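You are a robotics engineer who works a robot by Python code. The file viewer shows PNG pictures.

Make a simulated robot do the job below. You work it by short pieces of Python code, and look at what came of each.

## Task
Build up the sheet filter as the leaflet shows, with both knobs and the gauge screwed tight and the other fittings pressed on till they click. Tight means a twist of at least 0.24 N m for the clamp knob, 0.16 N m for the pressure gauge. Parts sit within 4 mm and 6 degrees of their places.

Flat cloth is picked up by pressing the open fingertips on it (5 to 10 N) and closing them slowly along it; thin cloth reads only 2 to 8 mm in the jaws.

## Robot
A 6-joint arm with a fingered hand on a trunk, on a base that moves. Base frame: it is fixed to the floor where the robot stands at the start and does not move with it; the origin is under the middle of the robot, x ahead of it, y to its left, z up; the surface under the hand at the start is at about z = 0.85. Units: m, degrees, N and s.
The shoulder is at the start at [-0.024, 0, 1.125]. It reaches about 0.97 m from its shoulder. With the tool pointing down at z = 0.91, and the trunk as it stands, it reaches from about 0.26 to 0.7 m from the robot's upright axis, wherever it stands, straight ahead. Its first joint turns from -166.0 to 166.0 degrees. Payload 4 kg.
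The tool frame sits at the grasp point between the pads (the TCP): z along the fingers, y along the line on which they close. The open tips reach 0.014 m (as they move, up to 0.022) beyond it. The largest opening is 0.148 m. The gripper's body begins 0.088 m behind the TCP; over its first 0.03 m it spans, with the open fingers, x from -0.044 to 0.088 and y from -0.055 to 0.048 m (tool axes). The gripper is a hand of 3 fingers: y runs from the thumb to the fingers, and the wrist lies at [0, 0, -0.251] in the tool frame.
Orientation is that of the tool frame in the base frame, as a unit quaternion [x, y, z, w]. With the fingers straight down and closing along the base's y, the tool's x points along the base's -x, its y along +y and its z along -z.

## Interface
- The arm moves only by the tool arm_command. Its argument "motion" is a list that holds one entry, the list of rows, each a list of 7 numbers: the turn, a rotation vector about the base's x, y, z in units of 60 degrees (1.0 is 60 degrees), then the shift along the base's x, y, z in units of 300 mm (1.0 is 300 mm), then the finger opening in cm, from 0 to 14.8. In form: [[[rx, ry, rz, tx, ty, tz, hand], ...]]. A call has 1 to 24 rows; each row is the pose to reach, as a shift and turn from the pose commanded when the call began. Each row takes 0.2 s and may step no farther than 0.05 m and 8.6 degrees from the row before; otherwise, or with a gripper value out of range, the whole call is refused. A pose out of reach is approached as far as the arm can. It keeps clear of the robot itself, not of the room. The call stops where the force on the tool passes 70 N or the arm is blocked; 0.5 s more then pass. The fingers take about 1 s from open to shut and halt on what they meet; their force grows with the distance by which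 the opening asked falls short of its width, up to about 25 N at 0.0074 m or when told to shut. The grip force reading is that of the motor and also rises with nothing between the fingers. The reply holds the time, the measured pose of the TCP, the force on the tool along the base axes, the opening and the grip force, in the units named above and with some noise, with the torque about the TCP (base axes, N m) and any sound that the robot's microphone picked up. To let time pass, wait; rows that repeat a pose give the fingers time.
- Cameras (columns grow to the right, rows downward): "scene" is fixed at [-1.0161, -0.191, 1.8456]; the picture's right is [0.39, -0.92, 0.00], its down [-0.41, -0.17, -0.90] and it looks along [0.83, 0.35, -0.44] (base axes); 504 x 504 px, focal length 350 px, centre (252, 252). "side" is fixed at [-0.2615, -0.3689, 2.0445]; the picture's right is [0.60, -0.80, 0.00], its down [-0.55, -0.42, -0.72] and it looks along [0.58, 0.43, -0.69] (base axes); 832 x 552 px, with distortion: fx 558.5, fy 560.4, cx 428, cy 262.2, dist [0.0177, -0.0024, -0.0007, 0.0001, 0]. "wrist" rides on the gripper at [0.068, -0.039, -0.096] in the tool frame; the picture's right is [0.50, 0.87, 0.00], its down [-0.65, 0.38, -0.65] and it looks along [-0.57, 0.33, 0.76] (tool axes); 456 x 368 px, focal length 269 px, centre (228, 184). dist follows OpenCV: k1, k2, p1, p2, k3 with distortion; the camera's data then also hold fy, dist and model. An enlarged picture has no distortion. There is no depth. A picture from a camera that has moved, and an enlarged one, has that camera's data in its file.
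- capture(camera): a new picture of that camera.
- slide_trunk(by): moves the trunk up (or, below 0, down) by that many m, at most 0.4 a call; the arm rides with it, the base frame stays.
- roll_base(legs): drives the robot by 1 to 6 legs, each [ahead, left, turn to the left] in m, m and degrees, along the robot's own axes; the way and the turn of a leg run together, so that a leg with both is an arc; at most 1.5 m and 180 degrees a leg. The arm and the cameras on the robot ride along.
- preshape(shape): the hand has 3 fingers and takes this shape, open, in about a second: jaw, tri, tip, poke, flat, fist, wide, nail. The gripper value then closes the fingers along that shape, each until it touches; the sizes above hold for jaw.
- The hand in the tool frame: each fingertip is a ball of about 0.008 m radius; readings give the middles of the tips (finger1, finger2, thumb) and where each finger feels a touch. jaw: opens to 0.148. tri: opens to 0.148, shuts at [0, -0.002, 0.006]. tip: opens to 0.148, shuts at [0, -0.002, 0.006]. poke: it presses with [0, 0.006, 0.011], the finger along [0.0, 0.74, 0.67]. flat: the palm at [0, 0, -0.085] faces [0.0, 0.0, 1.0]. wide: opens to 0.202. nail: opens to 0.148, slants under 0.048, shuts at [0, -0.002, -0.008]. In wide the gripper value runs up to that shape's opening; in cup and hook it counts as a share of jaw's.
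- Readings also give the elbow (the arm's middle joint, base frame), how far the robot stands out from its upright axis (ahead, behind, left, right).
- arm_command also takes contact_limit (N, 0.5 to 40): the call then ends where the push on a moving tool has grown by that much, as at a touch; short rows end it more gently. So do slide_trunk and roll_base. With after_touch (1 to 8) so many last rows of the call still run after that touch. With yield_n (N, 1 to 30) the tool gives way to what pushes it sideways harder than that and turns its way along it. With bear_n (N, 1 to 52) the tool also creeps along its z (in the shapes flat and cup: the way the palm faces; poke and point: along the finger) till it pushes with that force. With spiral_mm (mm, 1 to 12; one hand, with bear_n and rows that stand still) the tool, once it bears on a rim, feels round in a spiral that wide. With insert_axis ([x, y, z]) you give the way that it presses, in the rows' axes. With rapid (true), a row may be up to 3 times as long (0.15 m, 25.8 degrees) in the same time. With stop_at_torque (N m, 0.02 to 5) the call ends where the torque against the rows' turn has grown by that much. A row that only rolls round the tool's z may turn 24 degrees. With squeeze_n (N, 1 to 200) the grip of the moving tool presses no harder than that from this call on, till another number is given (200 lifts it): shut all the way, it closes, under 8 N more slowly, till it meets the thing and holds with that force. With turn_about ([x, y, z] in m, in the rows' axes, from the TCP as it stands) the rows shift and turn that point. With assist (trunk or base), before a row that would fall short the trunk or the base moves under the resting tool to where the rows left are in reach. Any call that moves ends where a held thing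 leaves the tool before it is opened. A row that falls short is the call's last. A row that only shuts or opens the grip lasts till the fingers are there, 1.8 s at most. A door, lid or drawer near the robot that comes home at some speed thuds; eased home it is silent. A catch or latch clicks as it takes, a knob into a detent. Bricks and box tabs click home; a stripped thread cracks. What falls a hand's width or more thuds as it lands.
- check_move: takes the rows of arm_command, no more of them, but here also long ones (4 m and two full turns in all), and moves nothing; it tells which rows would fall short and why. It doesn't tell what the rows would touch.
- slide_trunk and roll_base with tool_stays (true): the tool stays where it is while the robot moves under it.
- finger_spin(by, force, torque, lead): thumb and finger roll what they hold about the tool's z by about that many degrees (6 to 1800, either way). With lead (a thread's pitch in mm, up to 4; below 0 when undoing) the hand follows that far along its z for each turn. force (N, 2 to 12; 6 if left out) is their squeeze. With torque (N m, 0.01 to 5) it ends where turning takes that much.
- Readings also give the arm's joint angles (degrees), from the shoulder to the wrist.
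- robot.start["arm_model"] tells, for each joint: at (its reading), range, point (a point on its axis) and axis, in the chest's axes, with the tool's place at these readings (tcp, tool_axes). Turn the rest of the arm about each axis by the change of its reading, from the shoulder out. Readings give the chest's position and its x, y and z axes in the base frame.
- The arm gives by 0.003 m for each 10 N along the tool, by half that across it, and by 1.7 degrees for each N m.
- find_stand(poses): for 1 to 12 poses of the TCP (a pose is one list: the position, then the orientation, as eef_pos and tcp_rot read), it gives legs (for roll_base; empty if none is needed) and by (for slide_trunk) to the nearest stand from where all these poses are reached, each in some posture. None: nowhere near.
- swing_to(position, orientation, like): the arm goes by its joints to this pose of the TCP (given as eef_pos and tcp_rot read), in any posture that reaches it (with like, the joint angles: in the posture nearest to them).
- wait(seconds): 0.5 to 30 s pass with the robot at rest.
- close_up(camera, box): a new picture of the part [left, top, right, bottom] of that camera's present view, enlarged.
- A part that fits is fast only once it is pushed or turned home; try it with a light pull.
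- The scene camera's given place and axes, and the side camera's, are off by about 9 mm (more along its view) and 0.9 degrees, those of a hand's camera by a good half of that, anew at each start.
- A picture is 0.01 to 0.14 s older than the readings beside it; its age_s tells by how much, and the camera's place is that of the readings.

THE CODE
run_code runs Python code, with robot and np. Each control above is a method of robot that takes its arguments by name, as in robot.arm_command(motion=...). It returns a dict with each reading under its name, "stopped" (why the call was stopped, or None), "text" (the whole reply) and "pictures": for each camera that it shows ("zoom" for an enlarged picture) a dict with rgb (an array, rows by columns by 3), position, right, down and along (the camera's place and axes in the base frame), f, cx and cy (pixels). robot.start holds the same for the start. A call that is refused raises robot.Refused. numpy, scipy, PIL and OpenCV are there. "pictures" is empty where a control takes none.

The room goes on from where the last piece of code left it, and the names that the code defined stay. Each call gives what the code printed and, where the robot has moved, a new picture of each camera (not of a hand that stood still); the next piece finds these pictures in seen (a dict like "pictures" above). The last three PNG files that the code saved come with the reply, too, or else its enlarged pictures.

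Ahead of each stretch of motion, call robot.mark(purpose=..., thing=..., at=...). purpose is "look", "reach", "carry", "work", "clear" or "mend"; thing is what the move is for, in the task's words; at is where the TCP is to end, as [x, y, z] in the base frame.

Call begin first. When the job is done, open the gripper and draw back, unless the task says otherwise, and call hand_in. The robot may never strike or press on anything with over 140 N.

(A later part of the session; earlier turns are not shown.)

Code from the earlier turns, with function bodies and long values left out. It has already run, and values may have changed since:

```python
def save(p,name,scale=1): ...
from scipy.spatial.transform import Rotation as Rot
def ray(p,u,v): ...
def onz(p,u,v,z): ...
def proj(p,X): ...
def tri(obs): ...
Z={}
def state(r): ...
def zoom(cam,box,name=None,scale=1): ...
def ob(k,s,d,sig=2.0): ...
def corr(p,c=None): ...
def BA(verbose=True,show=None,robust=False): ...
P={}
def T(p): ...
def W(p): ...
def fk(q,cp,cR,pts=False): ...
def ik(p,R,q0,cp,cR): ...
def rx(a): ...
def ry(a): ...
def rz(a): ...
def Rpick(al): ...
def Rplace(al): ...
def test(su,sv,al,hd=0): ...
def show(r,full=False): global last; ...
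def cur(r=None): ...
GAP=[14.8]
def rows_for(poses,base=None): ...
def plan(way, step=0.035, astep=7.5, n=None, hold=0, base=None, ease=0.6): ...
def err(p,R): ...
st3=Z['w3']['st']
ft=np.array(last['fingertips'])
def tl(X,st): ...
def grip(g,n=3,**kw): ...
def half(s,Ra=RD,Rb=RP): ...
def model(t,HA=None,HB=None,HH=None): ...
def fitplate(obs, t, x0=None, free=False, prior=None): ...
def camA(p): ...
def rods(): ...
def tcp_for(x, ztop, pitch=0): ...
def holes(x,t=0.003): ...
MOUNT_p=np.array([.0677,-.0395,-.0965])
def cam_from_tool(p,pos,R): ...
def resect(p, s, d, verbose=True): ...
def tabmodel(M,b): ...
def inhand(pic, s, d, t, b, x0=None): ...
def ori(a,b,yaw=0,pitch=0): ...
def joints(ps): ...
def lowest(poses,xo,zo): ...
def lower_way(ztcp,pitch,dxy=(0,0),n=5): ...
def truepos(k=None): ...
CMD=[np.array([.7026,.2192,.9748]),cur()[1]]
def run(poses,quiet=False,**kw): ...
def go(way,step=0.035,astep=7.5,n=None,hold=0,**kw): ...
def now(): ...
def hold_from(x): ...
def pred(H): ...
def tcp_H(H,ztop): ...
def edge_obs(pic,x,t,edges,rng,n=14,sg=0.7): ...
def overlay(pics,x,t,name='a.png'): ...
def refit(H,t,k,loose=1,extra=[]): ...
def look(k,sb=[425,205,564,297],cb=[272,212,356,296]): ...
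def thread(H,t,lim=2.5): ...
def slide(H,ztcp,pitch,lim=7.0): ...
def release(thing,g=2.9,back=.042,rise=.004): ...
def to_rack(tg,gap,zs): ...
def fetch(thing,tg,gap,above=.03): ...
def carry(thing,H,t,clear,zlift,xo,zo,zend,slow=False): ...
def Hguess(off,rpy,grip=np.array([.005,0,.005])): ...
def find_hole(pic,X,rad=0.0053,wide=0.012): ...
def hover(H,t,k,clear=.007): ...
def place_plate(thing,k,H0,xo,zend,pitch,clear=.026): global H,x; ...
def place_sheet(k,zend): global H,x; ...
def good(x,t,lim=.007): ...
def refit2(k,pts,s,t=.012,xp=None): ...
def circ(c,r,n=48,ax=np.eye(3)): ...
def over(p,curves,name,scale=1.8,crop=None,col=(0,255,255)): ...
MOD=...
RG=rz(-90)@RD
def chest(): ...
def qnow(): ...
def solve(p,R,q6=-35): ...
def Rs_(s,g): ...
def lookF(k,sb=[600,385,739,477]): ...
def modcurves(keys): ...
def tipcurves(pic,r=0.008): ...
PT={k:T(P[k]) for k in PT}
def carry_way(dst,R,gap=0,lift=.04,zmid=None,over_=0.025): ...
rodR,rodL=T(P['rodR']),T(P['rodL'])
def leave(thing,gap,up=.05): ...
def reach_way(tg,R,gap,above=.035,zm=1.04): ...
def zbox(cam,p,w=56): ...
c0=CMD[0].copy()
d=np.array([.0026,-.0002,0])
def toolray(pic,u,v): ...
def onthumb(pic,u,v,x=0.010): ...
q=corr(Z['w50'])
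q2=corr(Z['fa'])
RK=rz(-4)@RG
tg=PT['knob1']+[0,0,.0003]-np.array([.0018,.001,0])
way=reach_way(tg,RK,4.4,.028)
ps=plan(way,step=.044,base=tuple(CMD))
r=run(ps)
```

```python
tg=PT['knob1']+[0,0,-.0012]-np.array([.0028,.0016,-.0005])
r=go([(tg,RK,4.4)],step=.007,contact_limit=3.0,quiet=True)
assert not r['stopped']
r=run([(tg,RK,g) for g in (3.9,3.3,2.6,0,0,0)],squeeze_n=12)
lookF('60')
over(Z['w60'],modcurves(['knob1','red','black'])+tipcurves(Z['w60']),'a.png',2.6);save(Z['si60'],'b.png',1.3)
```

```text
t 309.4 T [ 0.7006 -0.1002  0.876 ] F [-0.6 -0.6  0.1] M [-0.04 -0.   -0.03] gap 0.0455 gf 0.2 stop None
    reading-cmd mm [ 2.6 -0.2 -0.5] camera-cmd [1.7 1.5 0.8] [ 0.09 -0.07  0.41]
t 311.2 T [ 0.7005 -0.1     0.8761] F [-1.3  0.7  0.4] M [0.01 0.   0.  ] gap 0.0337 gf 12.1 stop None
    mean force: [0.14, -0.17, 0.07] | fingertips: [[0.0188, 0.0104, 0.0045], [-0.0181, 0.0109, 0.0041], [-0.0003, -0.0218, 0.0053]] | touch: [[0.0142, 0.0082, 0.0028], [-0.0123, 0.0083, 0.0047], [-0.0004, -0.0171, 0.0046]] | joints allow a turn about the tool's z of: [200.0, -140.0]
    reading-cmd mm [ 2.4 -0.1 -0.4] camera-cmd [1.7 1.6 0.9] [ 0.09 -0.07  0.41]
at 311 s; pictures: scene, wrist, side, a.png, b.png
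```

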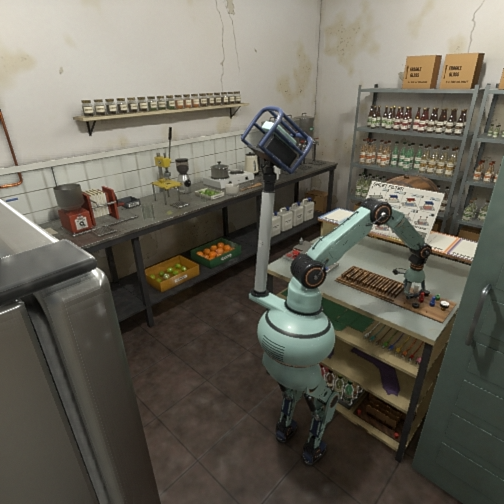

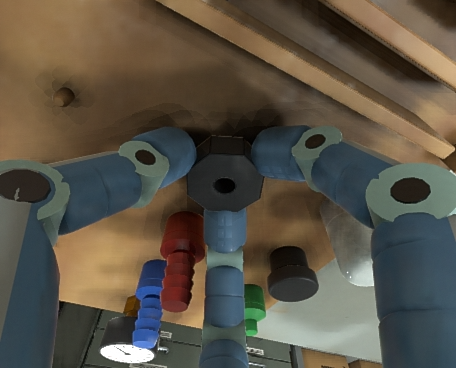

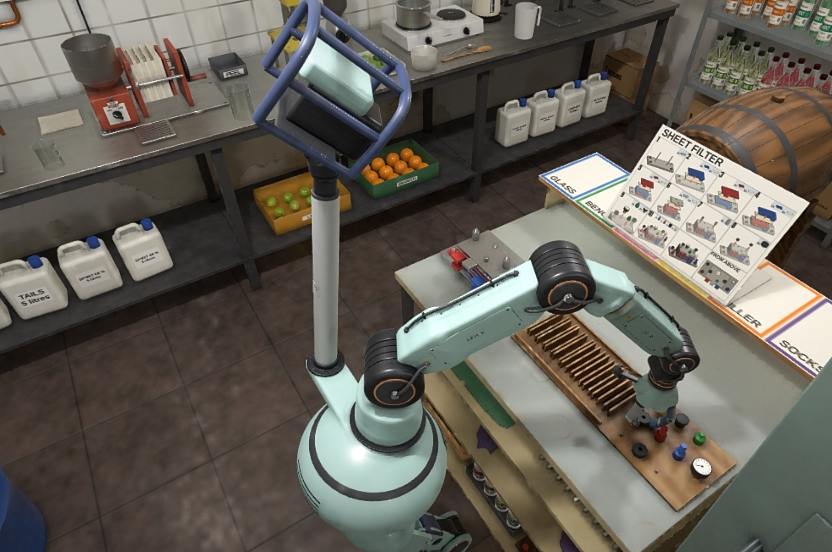

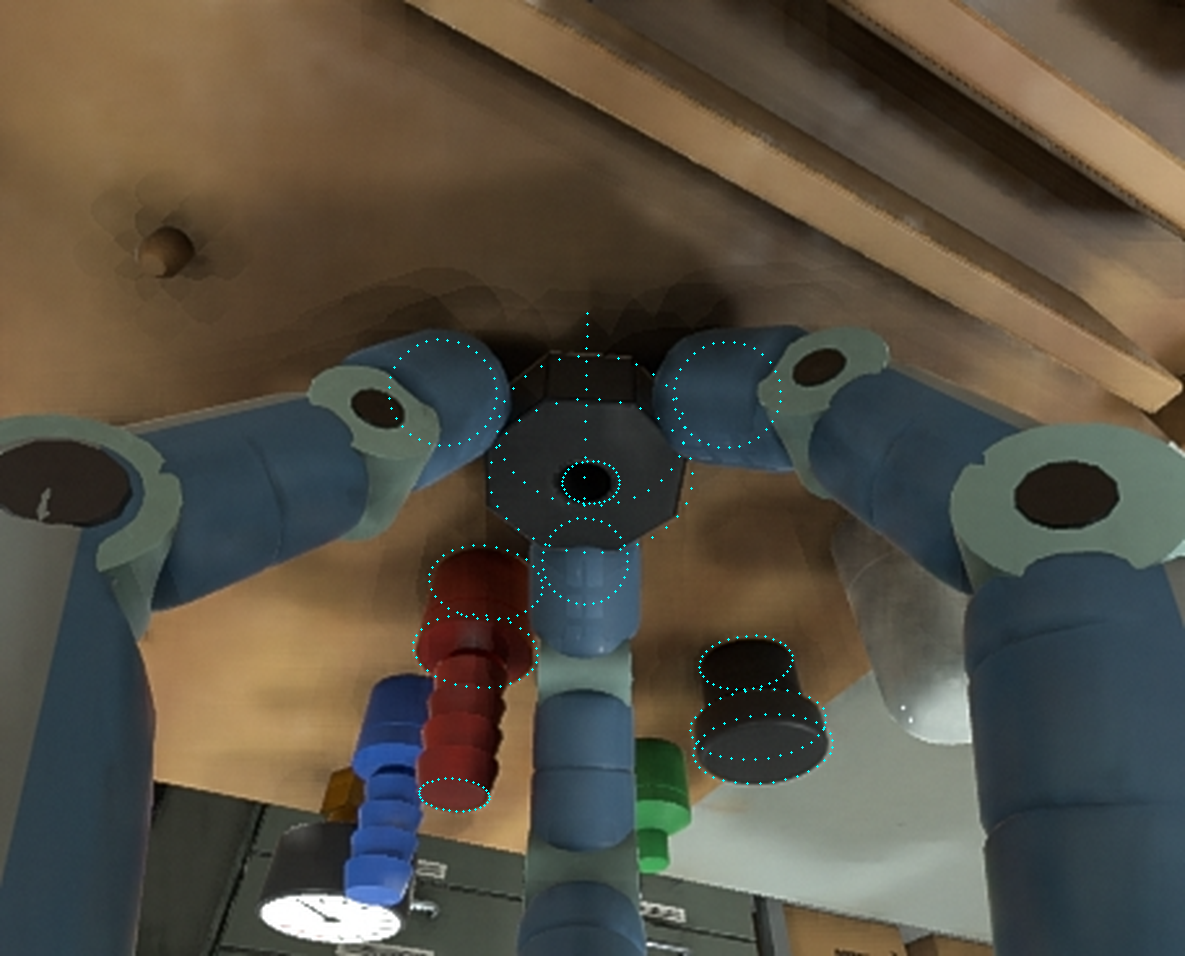

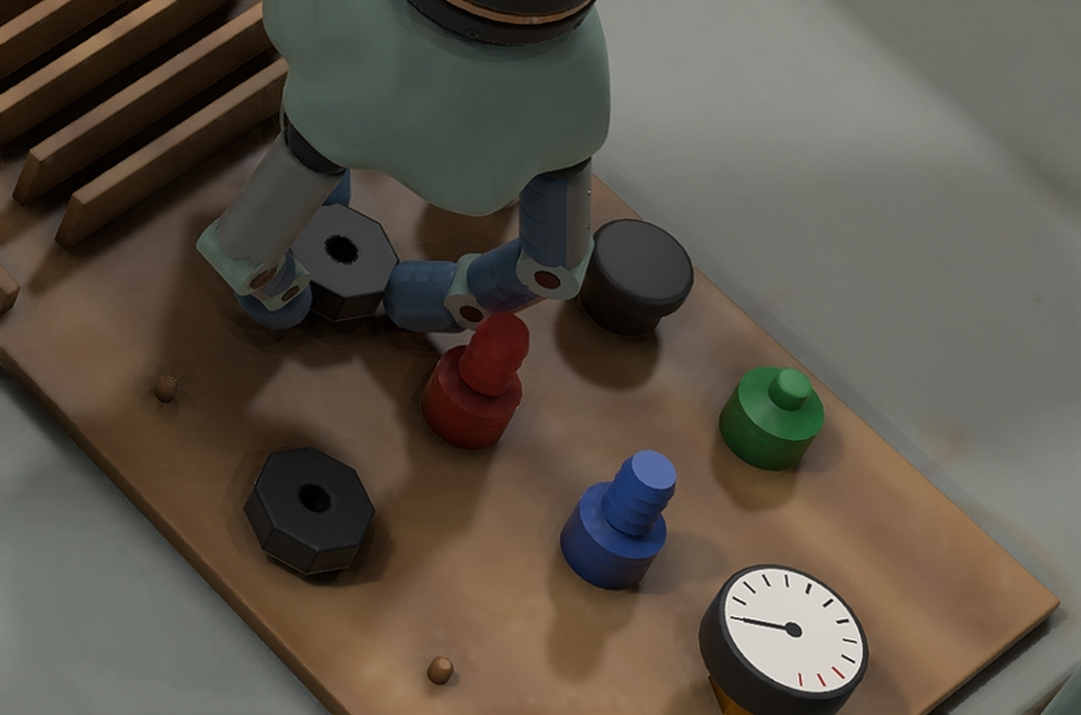

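```python
def carry_path(dst,R,over_=.025,lift=.05,step=.04):
    p,R0=CMD;dst=np.array(dst);mid=.5*(p+dst)
    first=[(p+[0,0,.004],R0,0),(p+[0,0,.014],R0,0)]
    way=[(p+[0,0.003,lift],R0,0),([mid[0]-.01,mid[1]-.06,dst[2]+over_-.005],half(.45,R0,R),0),([dst[0]-.002,dst[1]-.03,dst[2]+over_*.85],half(.97,R0,R),0),(dst,R,0)]
    return first+plan(way,step=step,base=first[-1][:2])
dst=np.array([.6820,.5642,1.0165])
robot.mark(purpose='carry',thing='first clamp knob',at=W([rodL[0],rodL[1],1.005]).tolist())
ps=carry_path(dst,RG,.028);print(len(ps));joints(ps)
r=run(ps)
def lookS(k,p,w=56):
    Z['w'+k]=zoom('wrist',[165,85,289,225]);Z['si'+k]=zoom('side',zbox('side',p,w))
lookS('61',rodL+[0,0,.005])
cv=[circ(rodL,.004),circ(rodL-[0,0,.011],.01),circ(rodL-[0,0,.041],.01),circ(rodL+[0,0,.026],.016),circ(rodL+[0,0,.026],.0045)]
over(Z['w61'],cv,'a.png',2.6);over(Z['si61'],cv,'b.png',1.5)
```

```text
23
max joint step [5. 4. 6. 1. 3. 5.] min|J5| 45.0 end [-40.  40.  65.  -5.  69.  42.] 0.0
t 316.2 T [0.6824 0.567  1.0181] F [-0.2  0.2 -0.1] M [-0.01 -0.03  0.  ] gap 0.0336 gf 11.9 stop None
    fingertips: [[0.0179, 0.0107, 0.0046], [-0.0189, 0.0102, 0.0037], [-0.0001, -0.0224, 0.0039]] | touch: [[0.0128, 0.0087, 0.0043], [-0.015, 0.0084, 0.0045], [-0.0023, -0.0164, 0.0037]] | joints allow a turn about the tool's z of: [130.0, -210.0]
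    reading-cmd mm [0.4 2.8 1.6] camera-cmd [0.4 2.  0.3] [-0.22 -0.12  0.22]
at 316 s; pictures: scene, wrist, side, a.png, b.png
```

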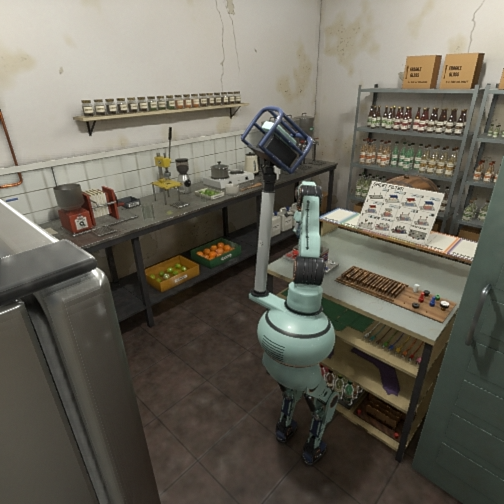

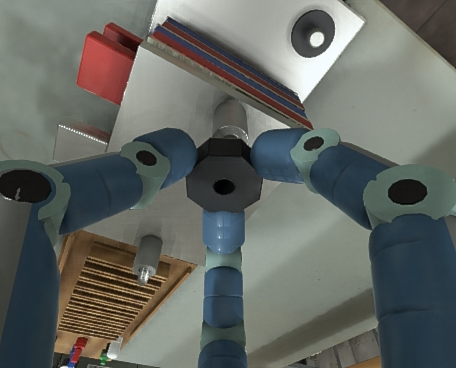

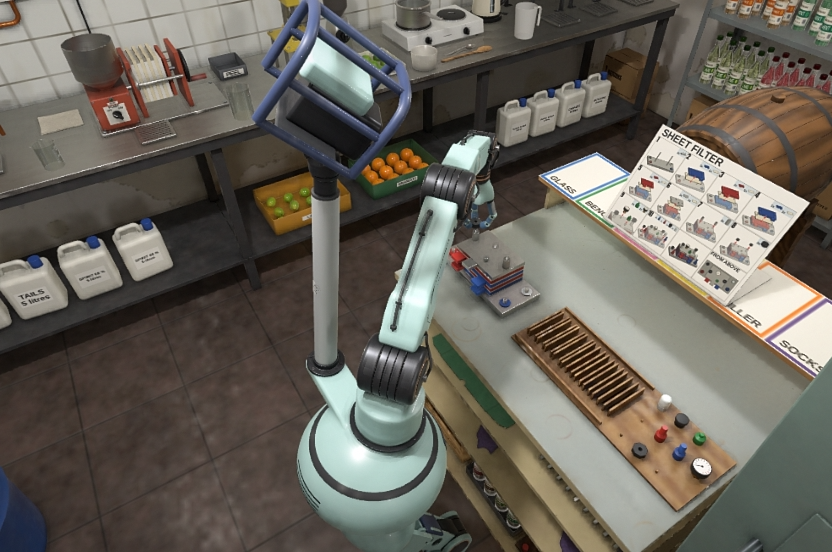

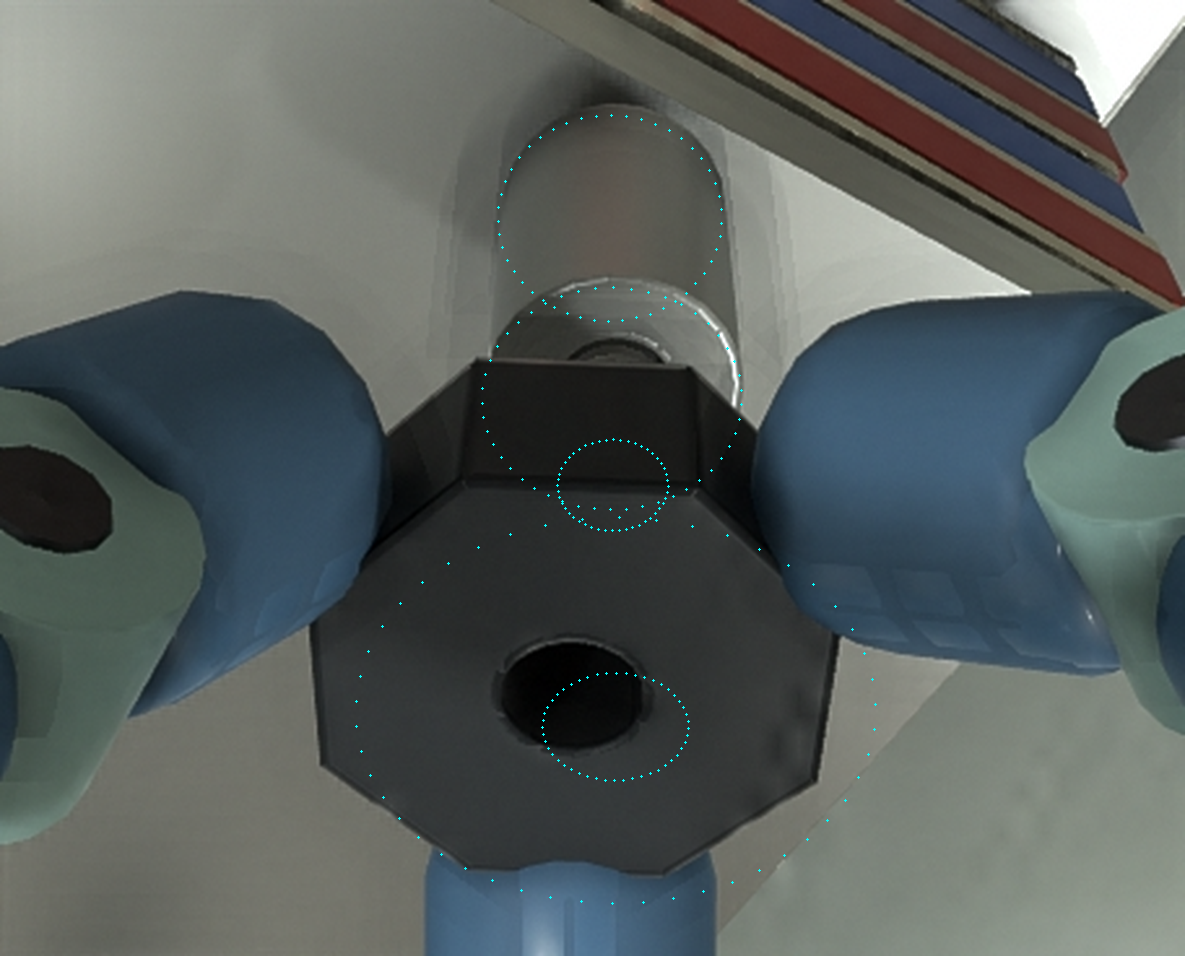

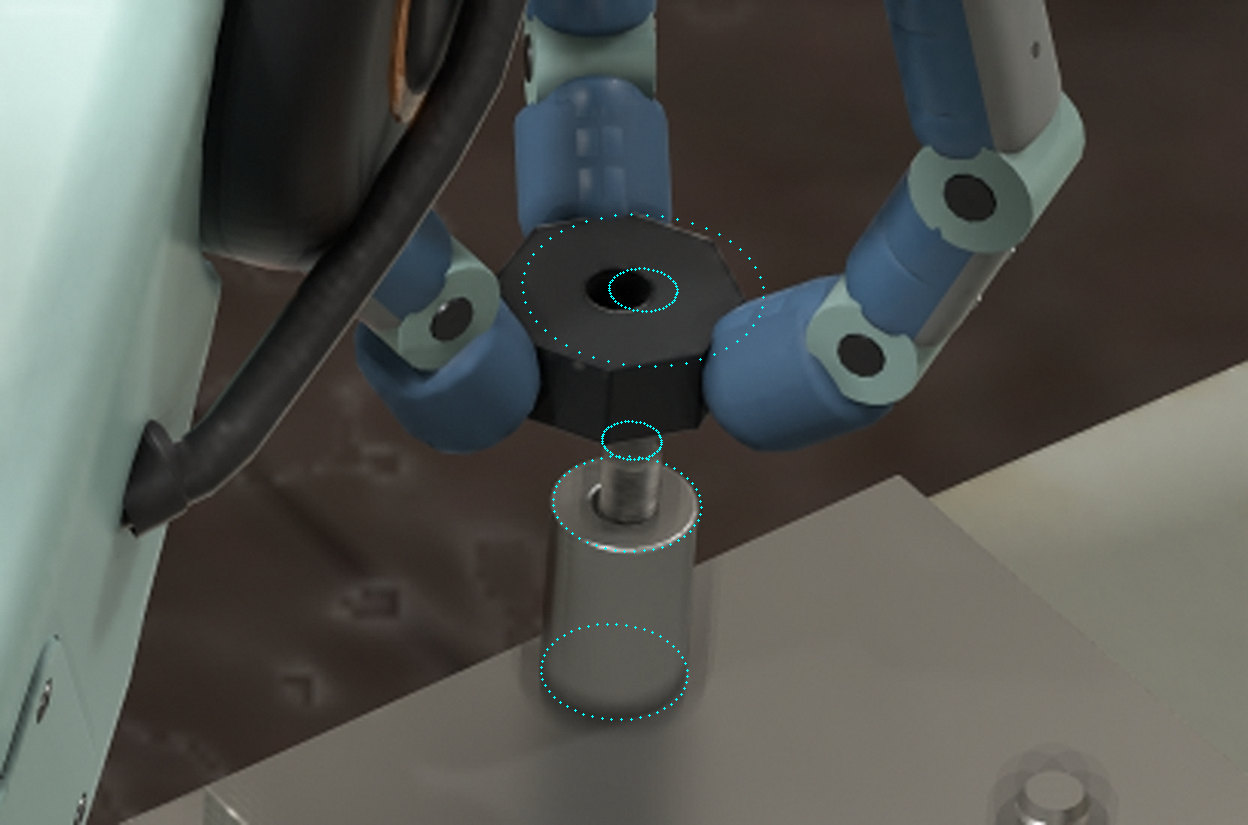

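```python
X,e=tri([(corr(Z['w61']),573/2.6,693/2.6),(corr(Z['si61']),620/1.5,290/1.5)]);print(T(X)-rodL,e)
c0=CMD[0].copy();d=np.array([.0028,-.0005,0])
r=go([(c0+d+[0,0,-.003],RG,0),(c0+d+[0,0,-.008],RG,0),(c0+d+[0,0,-.022],RG,0)],step=.002,contact_limit=3.0)
lookS('62',rodL+[0,0,.005])
cv=[circ(rodL-[0,0,.011],.01),circ(rodL+[0,0,.016],.016),circ(rodL+[0,0,.016],.0045)]
over(Z['w62'],cv,'a.png',2.6);over(Z['si62'],cv,'b.png',1.5);print(CMD[0])
```

```text
[-0.0034  0.0012  0.0263] [0.0004265849690095137, 0.000426584969009509]
t 318.9 T [0.6865 0.5651 1.0027] F [-2.  -0.6  0.6] M [ 0.02  0.02 -0.02] gap 0.034 gf 11.6 stop stopped in row 11: the force on the tool changed by as much as was asked; the commanded pose now lies on the row's line, as far along as the tool got
    fingertips: [[0.0181, 0.01, 0.0043], [-0.0188, 0.0108, 0.0044], [-0.0001, -0.0224, 0.0039]] | touch: [[0.0132, 0.0092, 0.0041], [-0.0137, 0.0077, 0.0041], [-0.0017, -0.0174, 0.0039]] | joints allow a turn about the tool's z of: [130.0, -210.0]
    reading-cmd mm [1.7 1.4 0. ] camera-cmd [1.4 2.  0.1] [ 0.03 -0.16  0.06]
[0.6848 0.5637 1.0027]
at 319 s; pictures: scene, wrist, side, a.png, b.png
```

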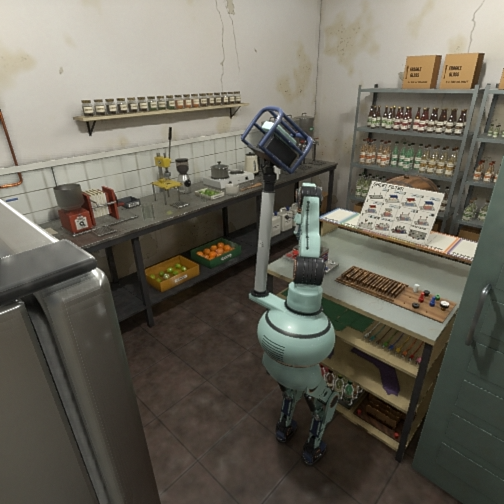

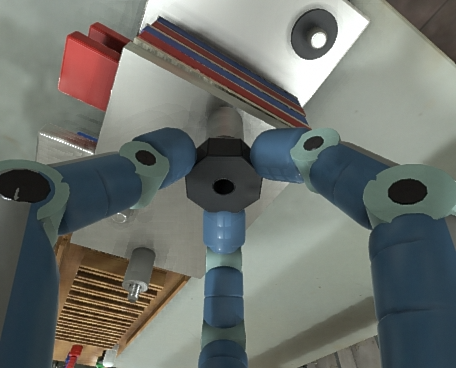

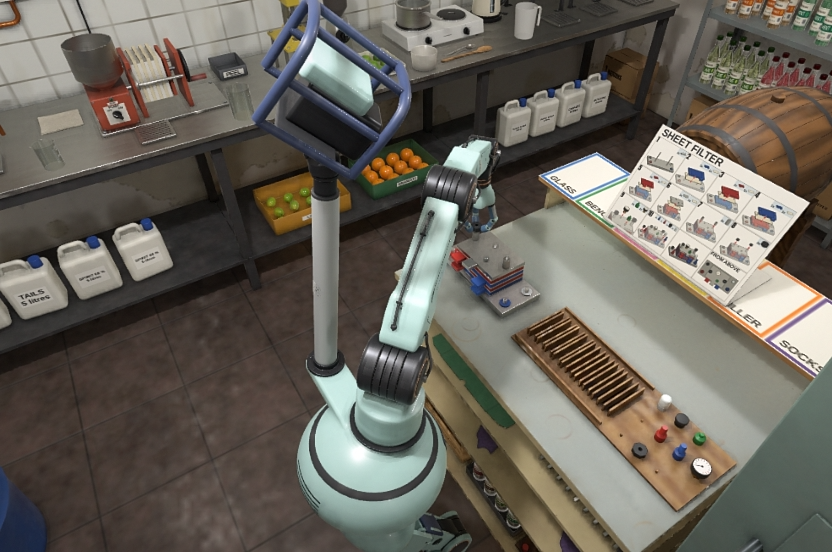

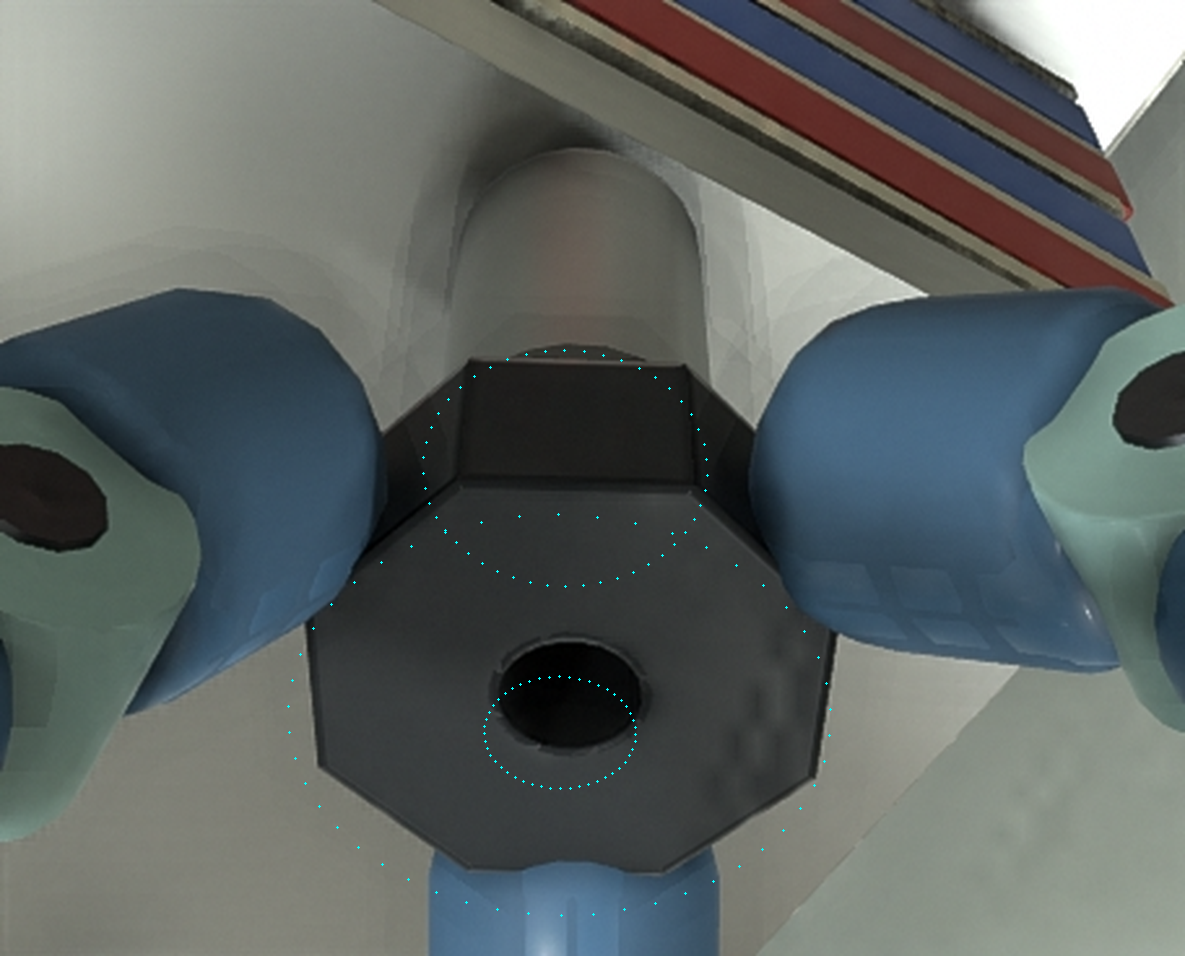

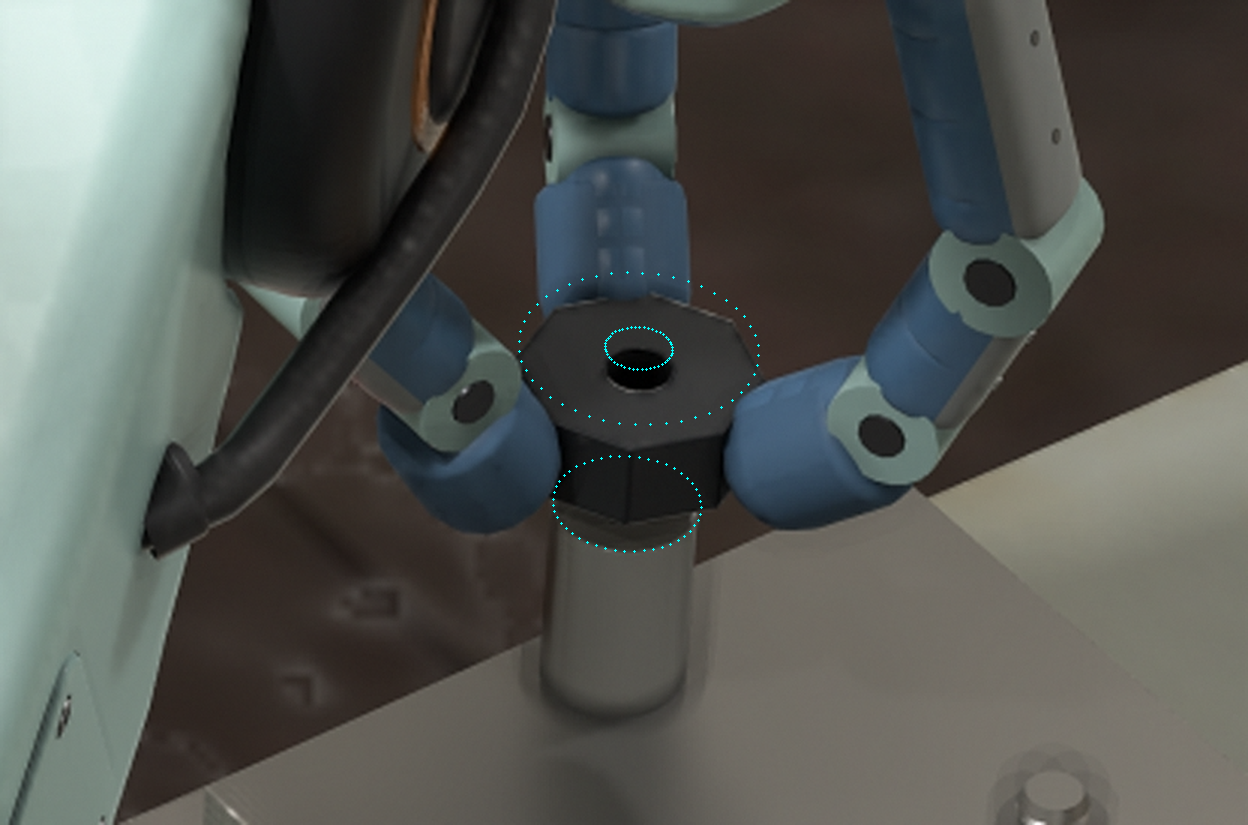

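```python
robot.mark(purpose='work',thing='first clamp knob',at=W([rodL[0],rodL[1],.998]).tolist())
c=CMD[0]+[-.0008,0,0]
r=run([(c,RG,0)]*4,bear_n=3.0)
lookS('63',rodL+[0,0,.005]);over(Z['si63'],cv,'a.png',1.2)
r=robot.finger_spin(by=360,force=6,torque=0.3,lead=1.25);show(r,True)
lookS('64',rodL+[0,0,.005]);over(Z['w64'],cv,'b.png',2.);over(Z['si64'],cv,'c.png',1.2)
```

```text
t 319.9 T [0.6867 0.5653 1.0025] F [-2.9 -1.6  3.6] M [ 0.    0.   -0.02] gap 0.034 gf 12.0 stop None
    mean force: [-2.46, -0.93, 3.25] | fingertips: [[0.0181, 0.01, 0.0043], [-0.02, 0.0103, 0.0044], [0.0001, -0.0216, 0.0049]] | touch: [[0.0132, 0.0099, 0.0039], [-0.0144, 0.0085, 0.0038], [-0.0018, -0.0173, 0.0047]] | joints allow a turn about the tool's z of: [130.0, -210.0]
    reading-cmd mm [ 2.7  1.6 -0.2] camera-cmd [ 2.5  2.2 -0.1] [ 0.03 -0.16  0.06]
t 347.9 T [0.6857 0.5644 1.0003] F [ 0.1 -0.1 -0.3] M [0.02 0.04 0.  ] gap 0.0457 gf 0.0 stop None
t: 347.9
eef_pos: [0.8424, 0.2812, 1.0003]
tcp_rot: [0.823, 0.568, -0.002, 0.003]
wrist_force: [0.1, -0.1, -0.3]
mean force: [0.11, 0.05, -0.01]
torque: [0.03, 0.03, 0.0]
finger_gap: 0.0457
gripper_force: 0.0
shape: tip
fingertips: [[0.0267, 0.0145, 0.0057], [-0.0268, 0.0156, 0.0058], [-0.0002, -0.0321, 0.0059]]
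joint angles: [-39.4, 41.6, 0.0, 65.3, -5.7, 67.4, 41.7]
elbow: [0.5304, 0.1694, 1.3502]
trunk travel left (down, up): [-0.275, 0.042]
robot x, y, heading: [0.2622, 0.0802, -20.5]
stands out: [0.53, 0.278, 0.486, 0.26]
chest position: [0.2101, 0.0988, 1.129]
chest axes: [[0.9285, -0.3469, -0.1322], [0.35, 0.9367, 0.0], [0.1239, -0.0463, 0.9912]]
stops so far: 1
fingers rolled: 360.0
strokes: 4
at 348 s; pictures: scene, wrist, side, a.png, b.png, c.png
```

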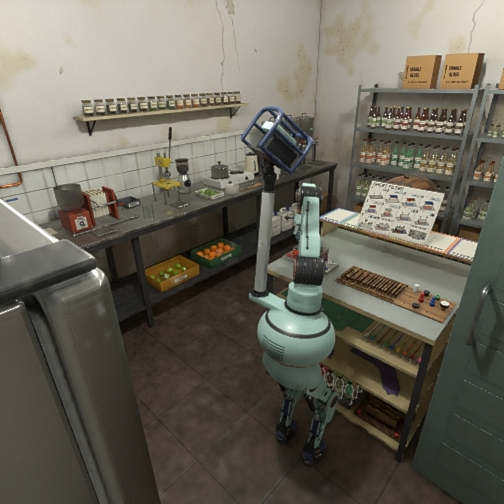

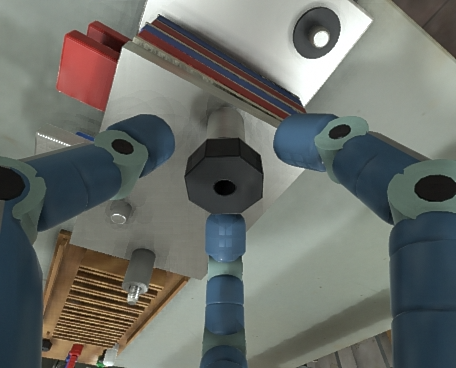

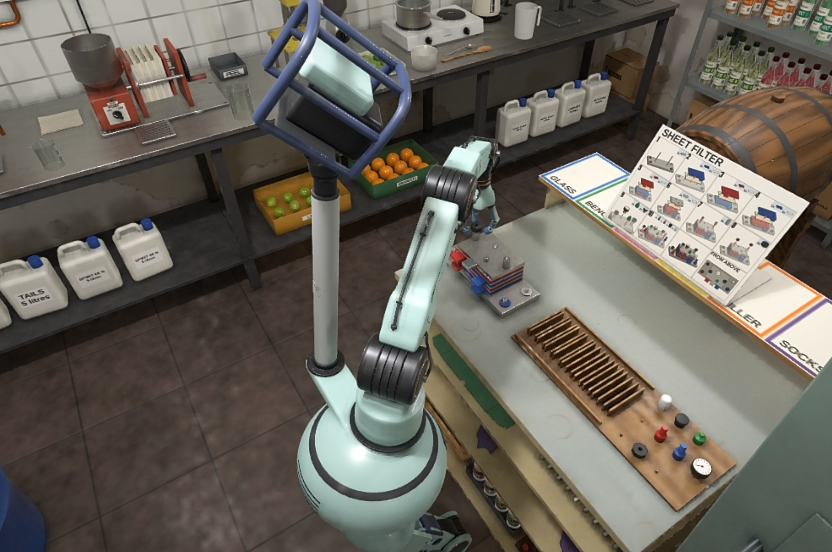

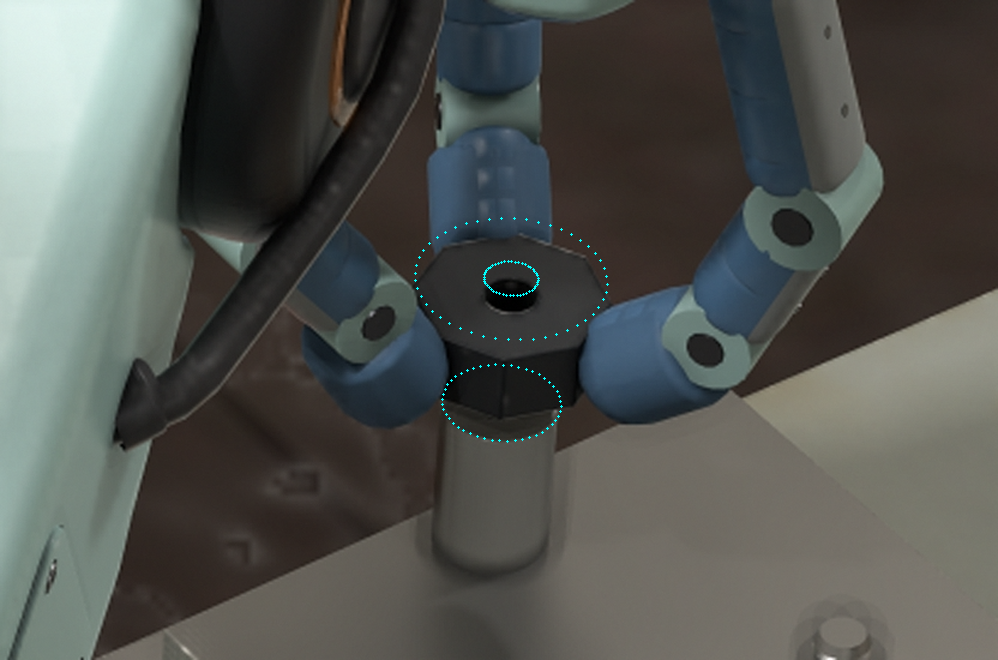

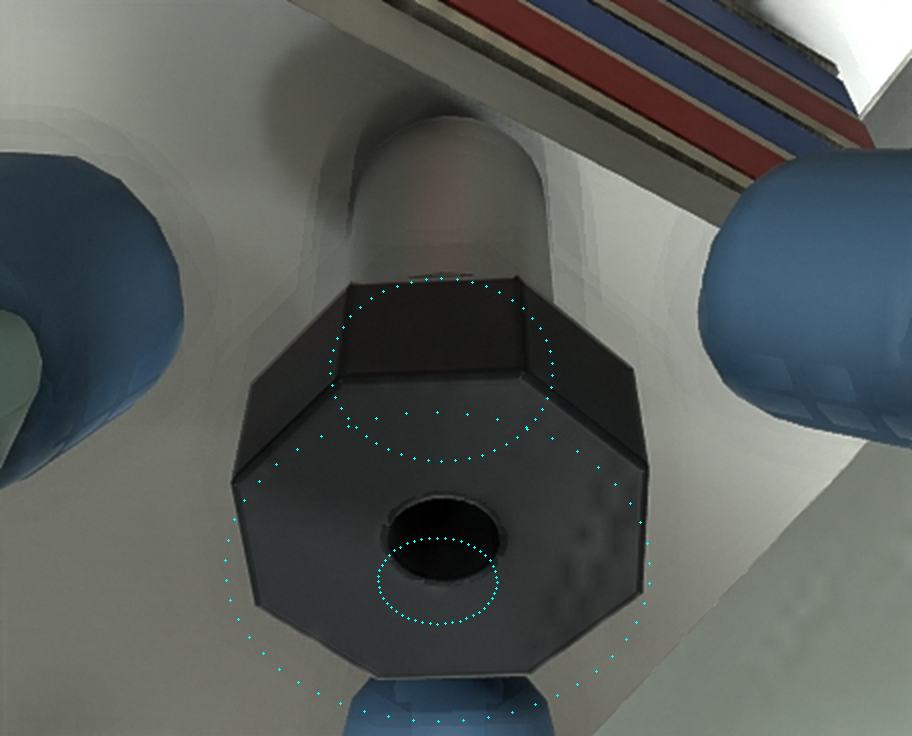

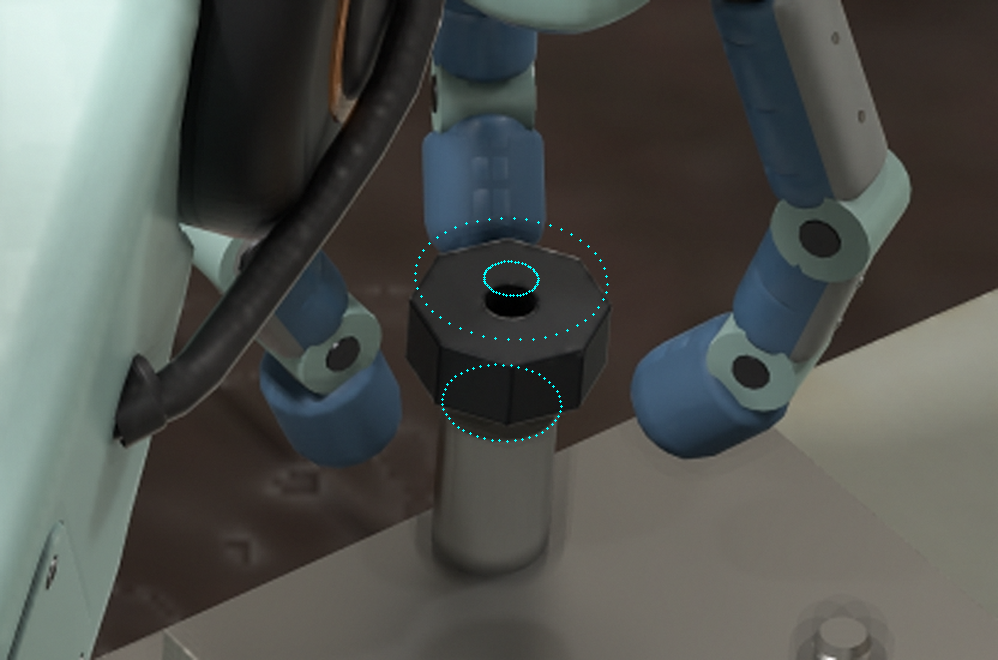

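```python
r=robot.finger_spin(by=1440,force=6,torque=0.33,lead=1.25);show(r,True)
lookS('65',rodL+[0,0,.005]);over(Z['w65'],cv,'b.png',2.);over(Z['si65'],cv,'c.png',1.2)
```

```text
t 437.6 T [0.6876 0.5634 0.9921] F [0.4 0.1 1.1] M [ 0.01 -0.01  0.01] gap 0.0348 gf 0.0 stop it turns too hard, or the strokes slip, at about 0.27 N m
t: 437.6
eef_pos: [0.8438, 0.2796, 0.9921]
tcp_rot: [0.743, 0.669, -0.005, 0.009]
wrist_force: [0.4, 0.0, 1.1]
mean force: [0.28, 0.24, -0.06]
torque: [0.01, -0.01, 0.01]
finger_gap: 0.0348
gripper_force: 0.0
shape: tip
fingertips: [[0.0224, 0.0132, 0.0056], [-0.0227, 0.0129, 0.0061], [0.0004, -0.0258, 0.0059]]
joint angles: [-39.4, 42.1, 0.0, 65.7, -6.6, 66.6, 27.4]
elbow: [0.5311, 0.17, 1.3483]
trunk travel left (down, up): [-0.275, 0.042]
robot x, y, heading: [0.2622, 0.0802, -20.5]
stands out: [0.53, 0.278, 0.474, 0.26]
chest position: [0.2101, 0.0988, 1.129]
chest axes: [[0.9285, -0.3469, -0.1322], [0.35, 0.9367, 0.0], [0.1239, -0.0463, 0.9912]]
stops so far: 1
fingers rolled: 1039.0
strokes: 11
stopped: it turns too hard, or the strokes slip, at about 0.27 N m
at 438 s; pictures: scene, wrist, side, b.png, c.png
```

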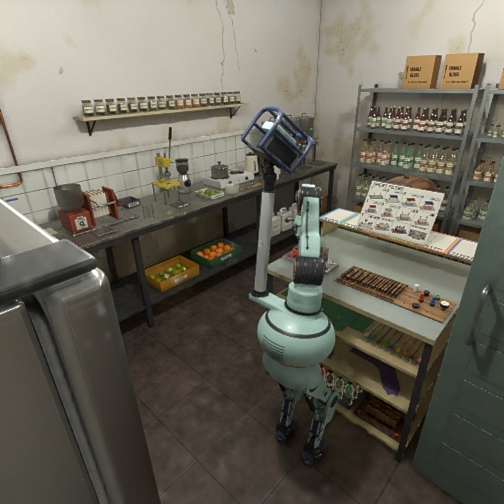

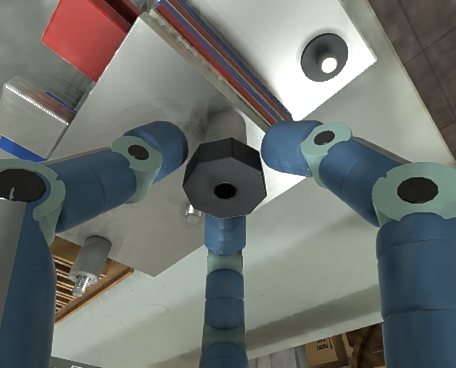

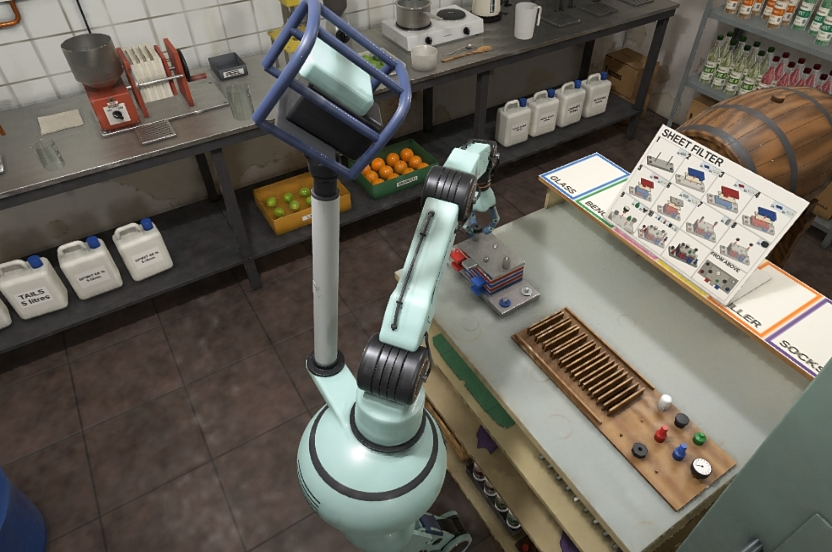

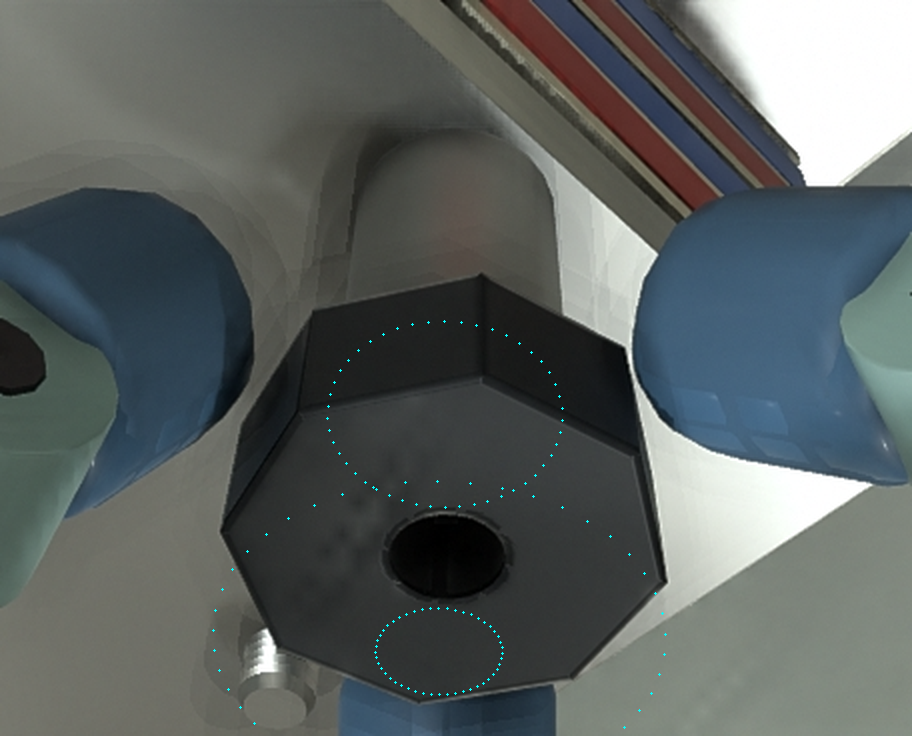

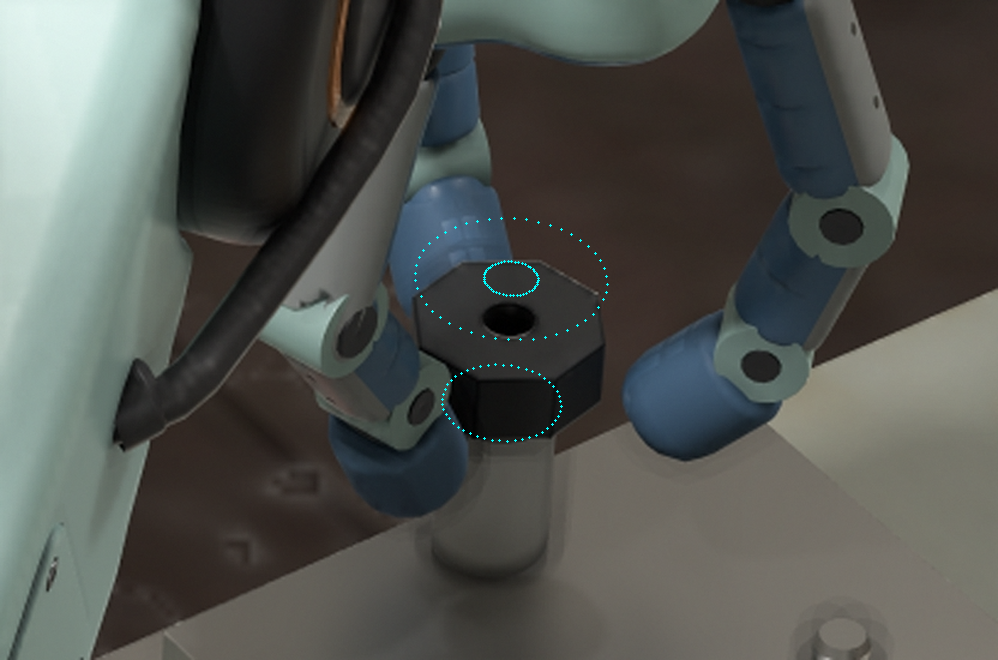

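```python
p,R=now();print(p,Rot.from_matrix(R@RG.T).as_rotvec(degrees=True))
CMD[:]=[p,R];GAP[0]=3.5
yaw=Rot.from_matrix(R@RG.T).as_rotvec(degrees=True)[2]
Rv=Rot.from_rotvec([-.1,-.25,0],degrees=True).as_matrix()@rz(yaw)@RG
c=np.array([.6858,.5648,.9968])
r=run([(.5*(p+c),half(.5,R,Rv),3.9),(c,Rv,3.9),(c,Rv,3.2),(c,Rv,0),(c,Rv,0),(c,Rv,0),(c,Rv,0)],squeeze_n=25)
lookS('66',rodL+[0,0,.005]);save(Z['w66'],'a.png',2.)
r=run([(c,rz(-2.0*i)@Rv,0) for i in range(1,25)],stop_at_torque=0.33)
print(r['text'])
lookS('67',rodL+[0,0,.005]);save(Z['w67'],'b.png',2.);over(Z['si67'],cv,'c.png',1.2)
```

```text
[0.687  0.5639 0.9924] [-1.0595 -0.527  14.9995]
t 440.2 T [0.6874 0.5637 0.9955] F [ 2.  -1.6 -2.9] M [-0.02 -0.02  0.03] gap 0.0336 gf 25.0 stop None
    mean force: [1.15, -0.06, -0.11] | fingertips: [[0.0182, 0.0113, 0.0037], [-0.0175, 0.011, 0.0041], [0.0, -0.0209, 0.0039]] | touch: [[0.015, 0.0086, 0.0032], [-0.0147, 0.007, 0.0044], [0.0007, -0.016, 0.0045]] | joints allow a turn about the tool's z of: [140.0, -200.0]
    reading-cmd mm [ 1.6 -1.1 -1.3] camera-cmd [ 0.2 -1.4 -2. ] [-0.11 -0.16  0.  ]
t 445.4 T [0.6868 0.5638 0.9945] F [ 3.5  0.9 -0.6] M [-0.02  0.02  0.31] gap 0.0338 gf 24.9 stop stopped in row 20: the torque grew by the amount asked; the commanded pose is now the measured one
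    fingertips: [[0.0179, 0.01, 0.0035], [-0.0166, 0.0104, 0.0036], [0.0, -0.0209, 0.0039]] | touch: [[0.0142, 0.0063, 0.0046], [-0.0138, 0.0075, 0.0038], [0.0, -0.0156, 0.0044]] | joints allow a turn about the tool's z of: [110.0, -230.0]
    reading-cmd mm [0. 0. 0.] camera-cmd [-0.2 -0.3  0.9] [0. 0. 0.]
t: 445.4
eef_pos: [0.8432, 0.2802, 0.9945]
tcp_rot: [0.912, 0.41, -0.003, 0.004]
wrist_force: [3.6, -0.4, -0.6]
torque: [-0.01, 0.02, 0.31]
finger_gap: 0.0338
gripper_force: 24.9
shape: tip
fingertips: [[0.0179, 0.01, 0.0035], [-0.0166, 0.0104, 0.0036], [0.0, -0.0209, 0.0039]]
touch: [[0.0142, 0.0063, 0.0046], [-0.0138, 0.0075, 0.0038], [0.0, -0.0156, 0.0044]]
joint angles: [-39.2, 41.9, 0.0, 65.6, -5.8, 67.0, 62.4]
elbow: [0.528, 0.1705, 1.3487]
joints allow a turn about the tool's z of: [110.0, -230.0]
trunk travel left (down, up): [-0.275, 0.042]
robot x, y, heading: [0.2622, 0.0802, -20.5]
stands out: [0.532, 0.278, 0.498, 0.26]
chest position: [0.2092, 0.1005, 1.1298]
chest axes: [[0.9285, -0.3469, -0.1326], [0.3499, 0.9368, -0.0002], [0.1243, -0.0462, 0.9912]]
stops so far: 1
stopped in row 20: the torque grew by the amount asked; the commanded pose is now the measured one
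at 445 s; pictures: scene, wrist, side, a.png, b.png, c.png
```

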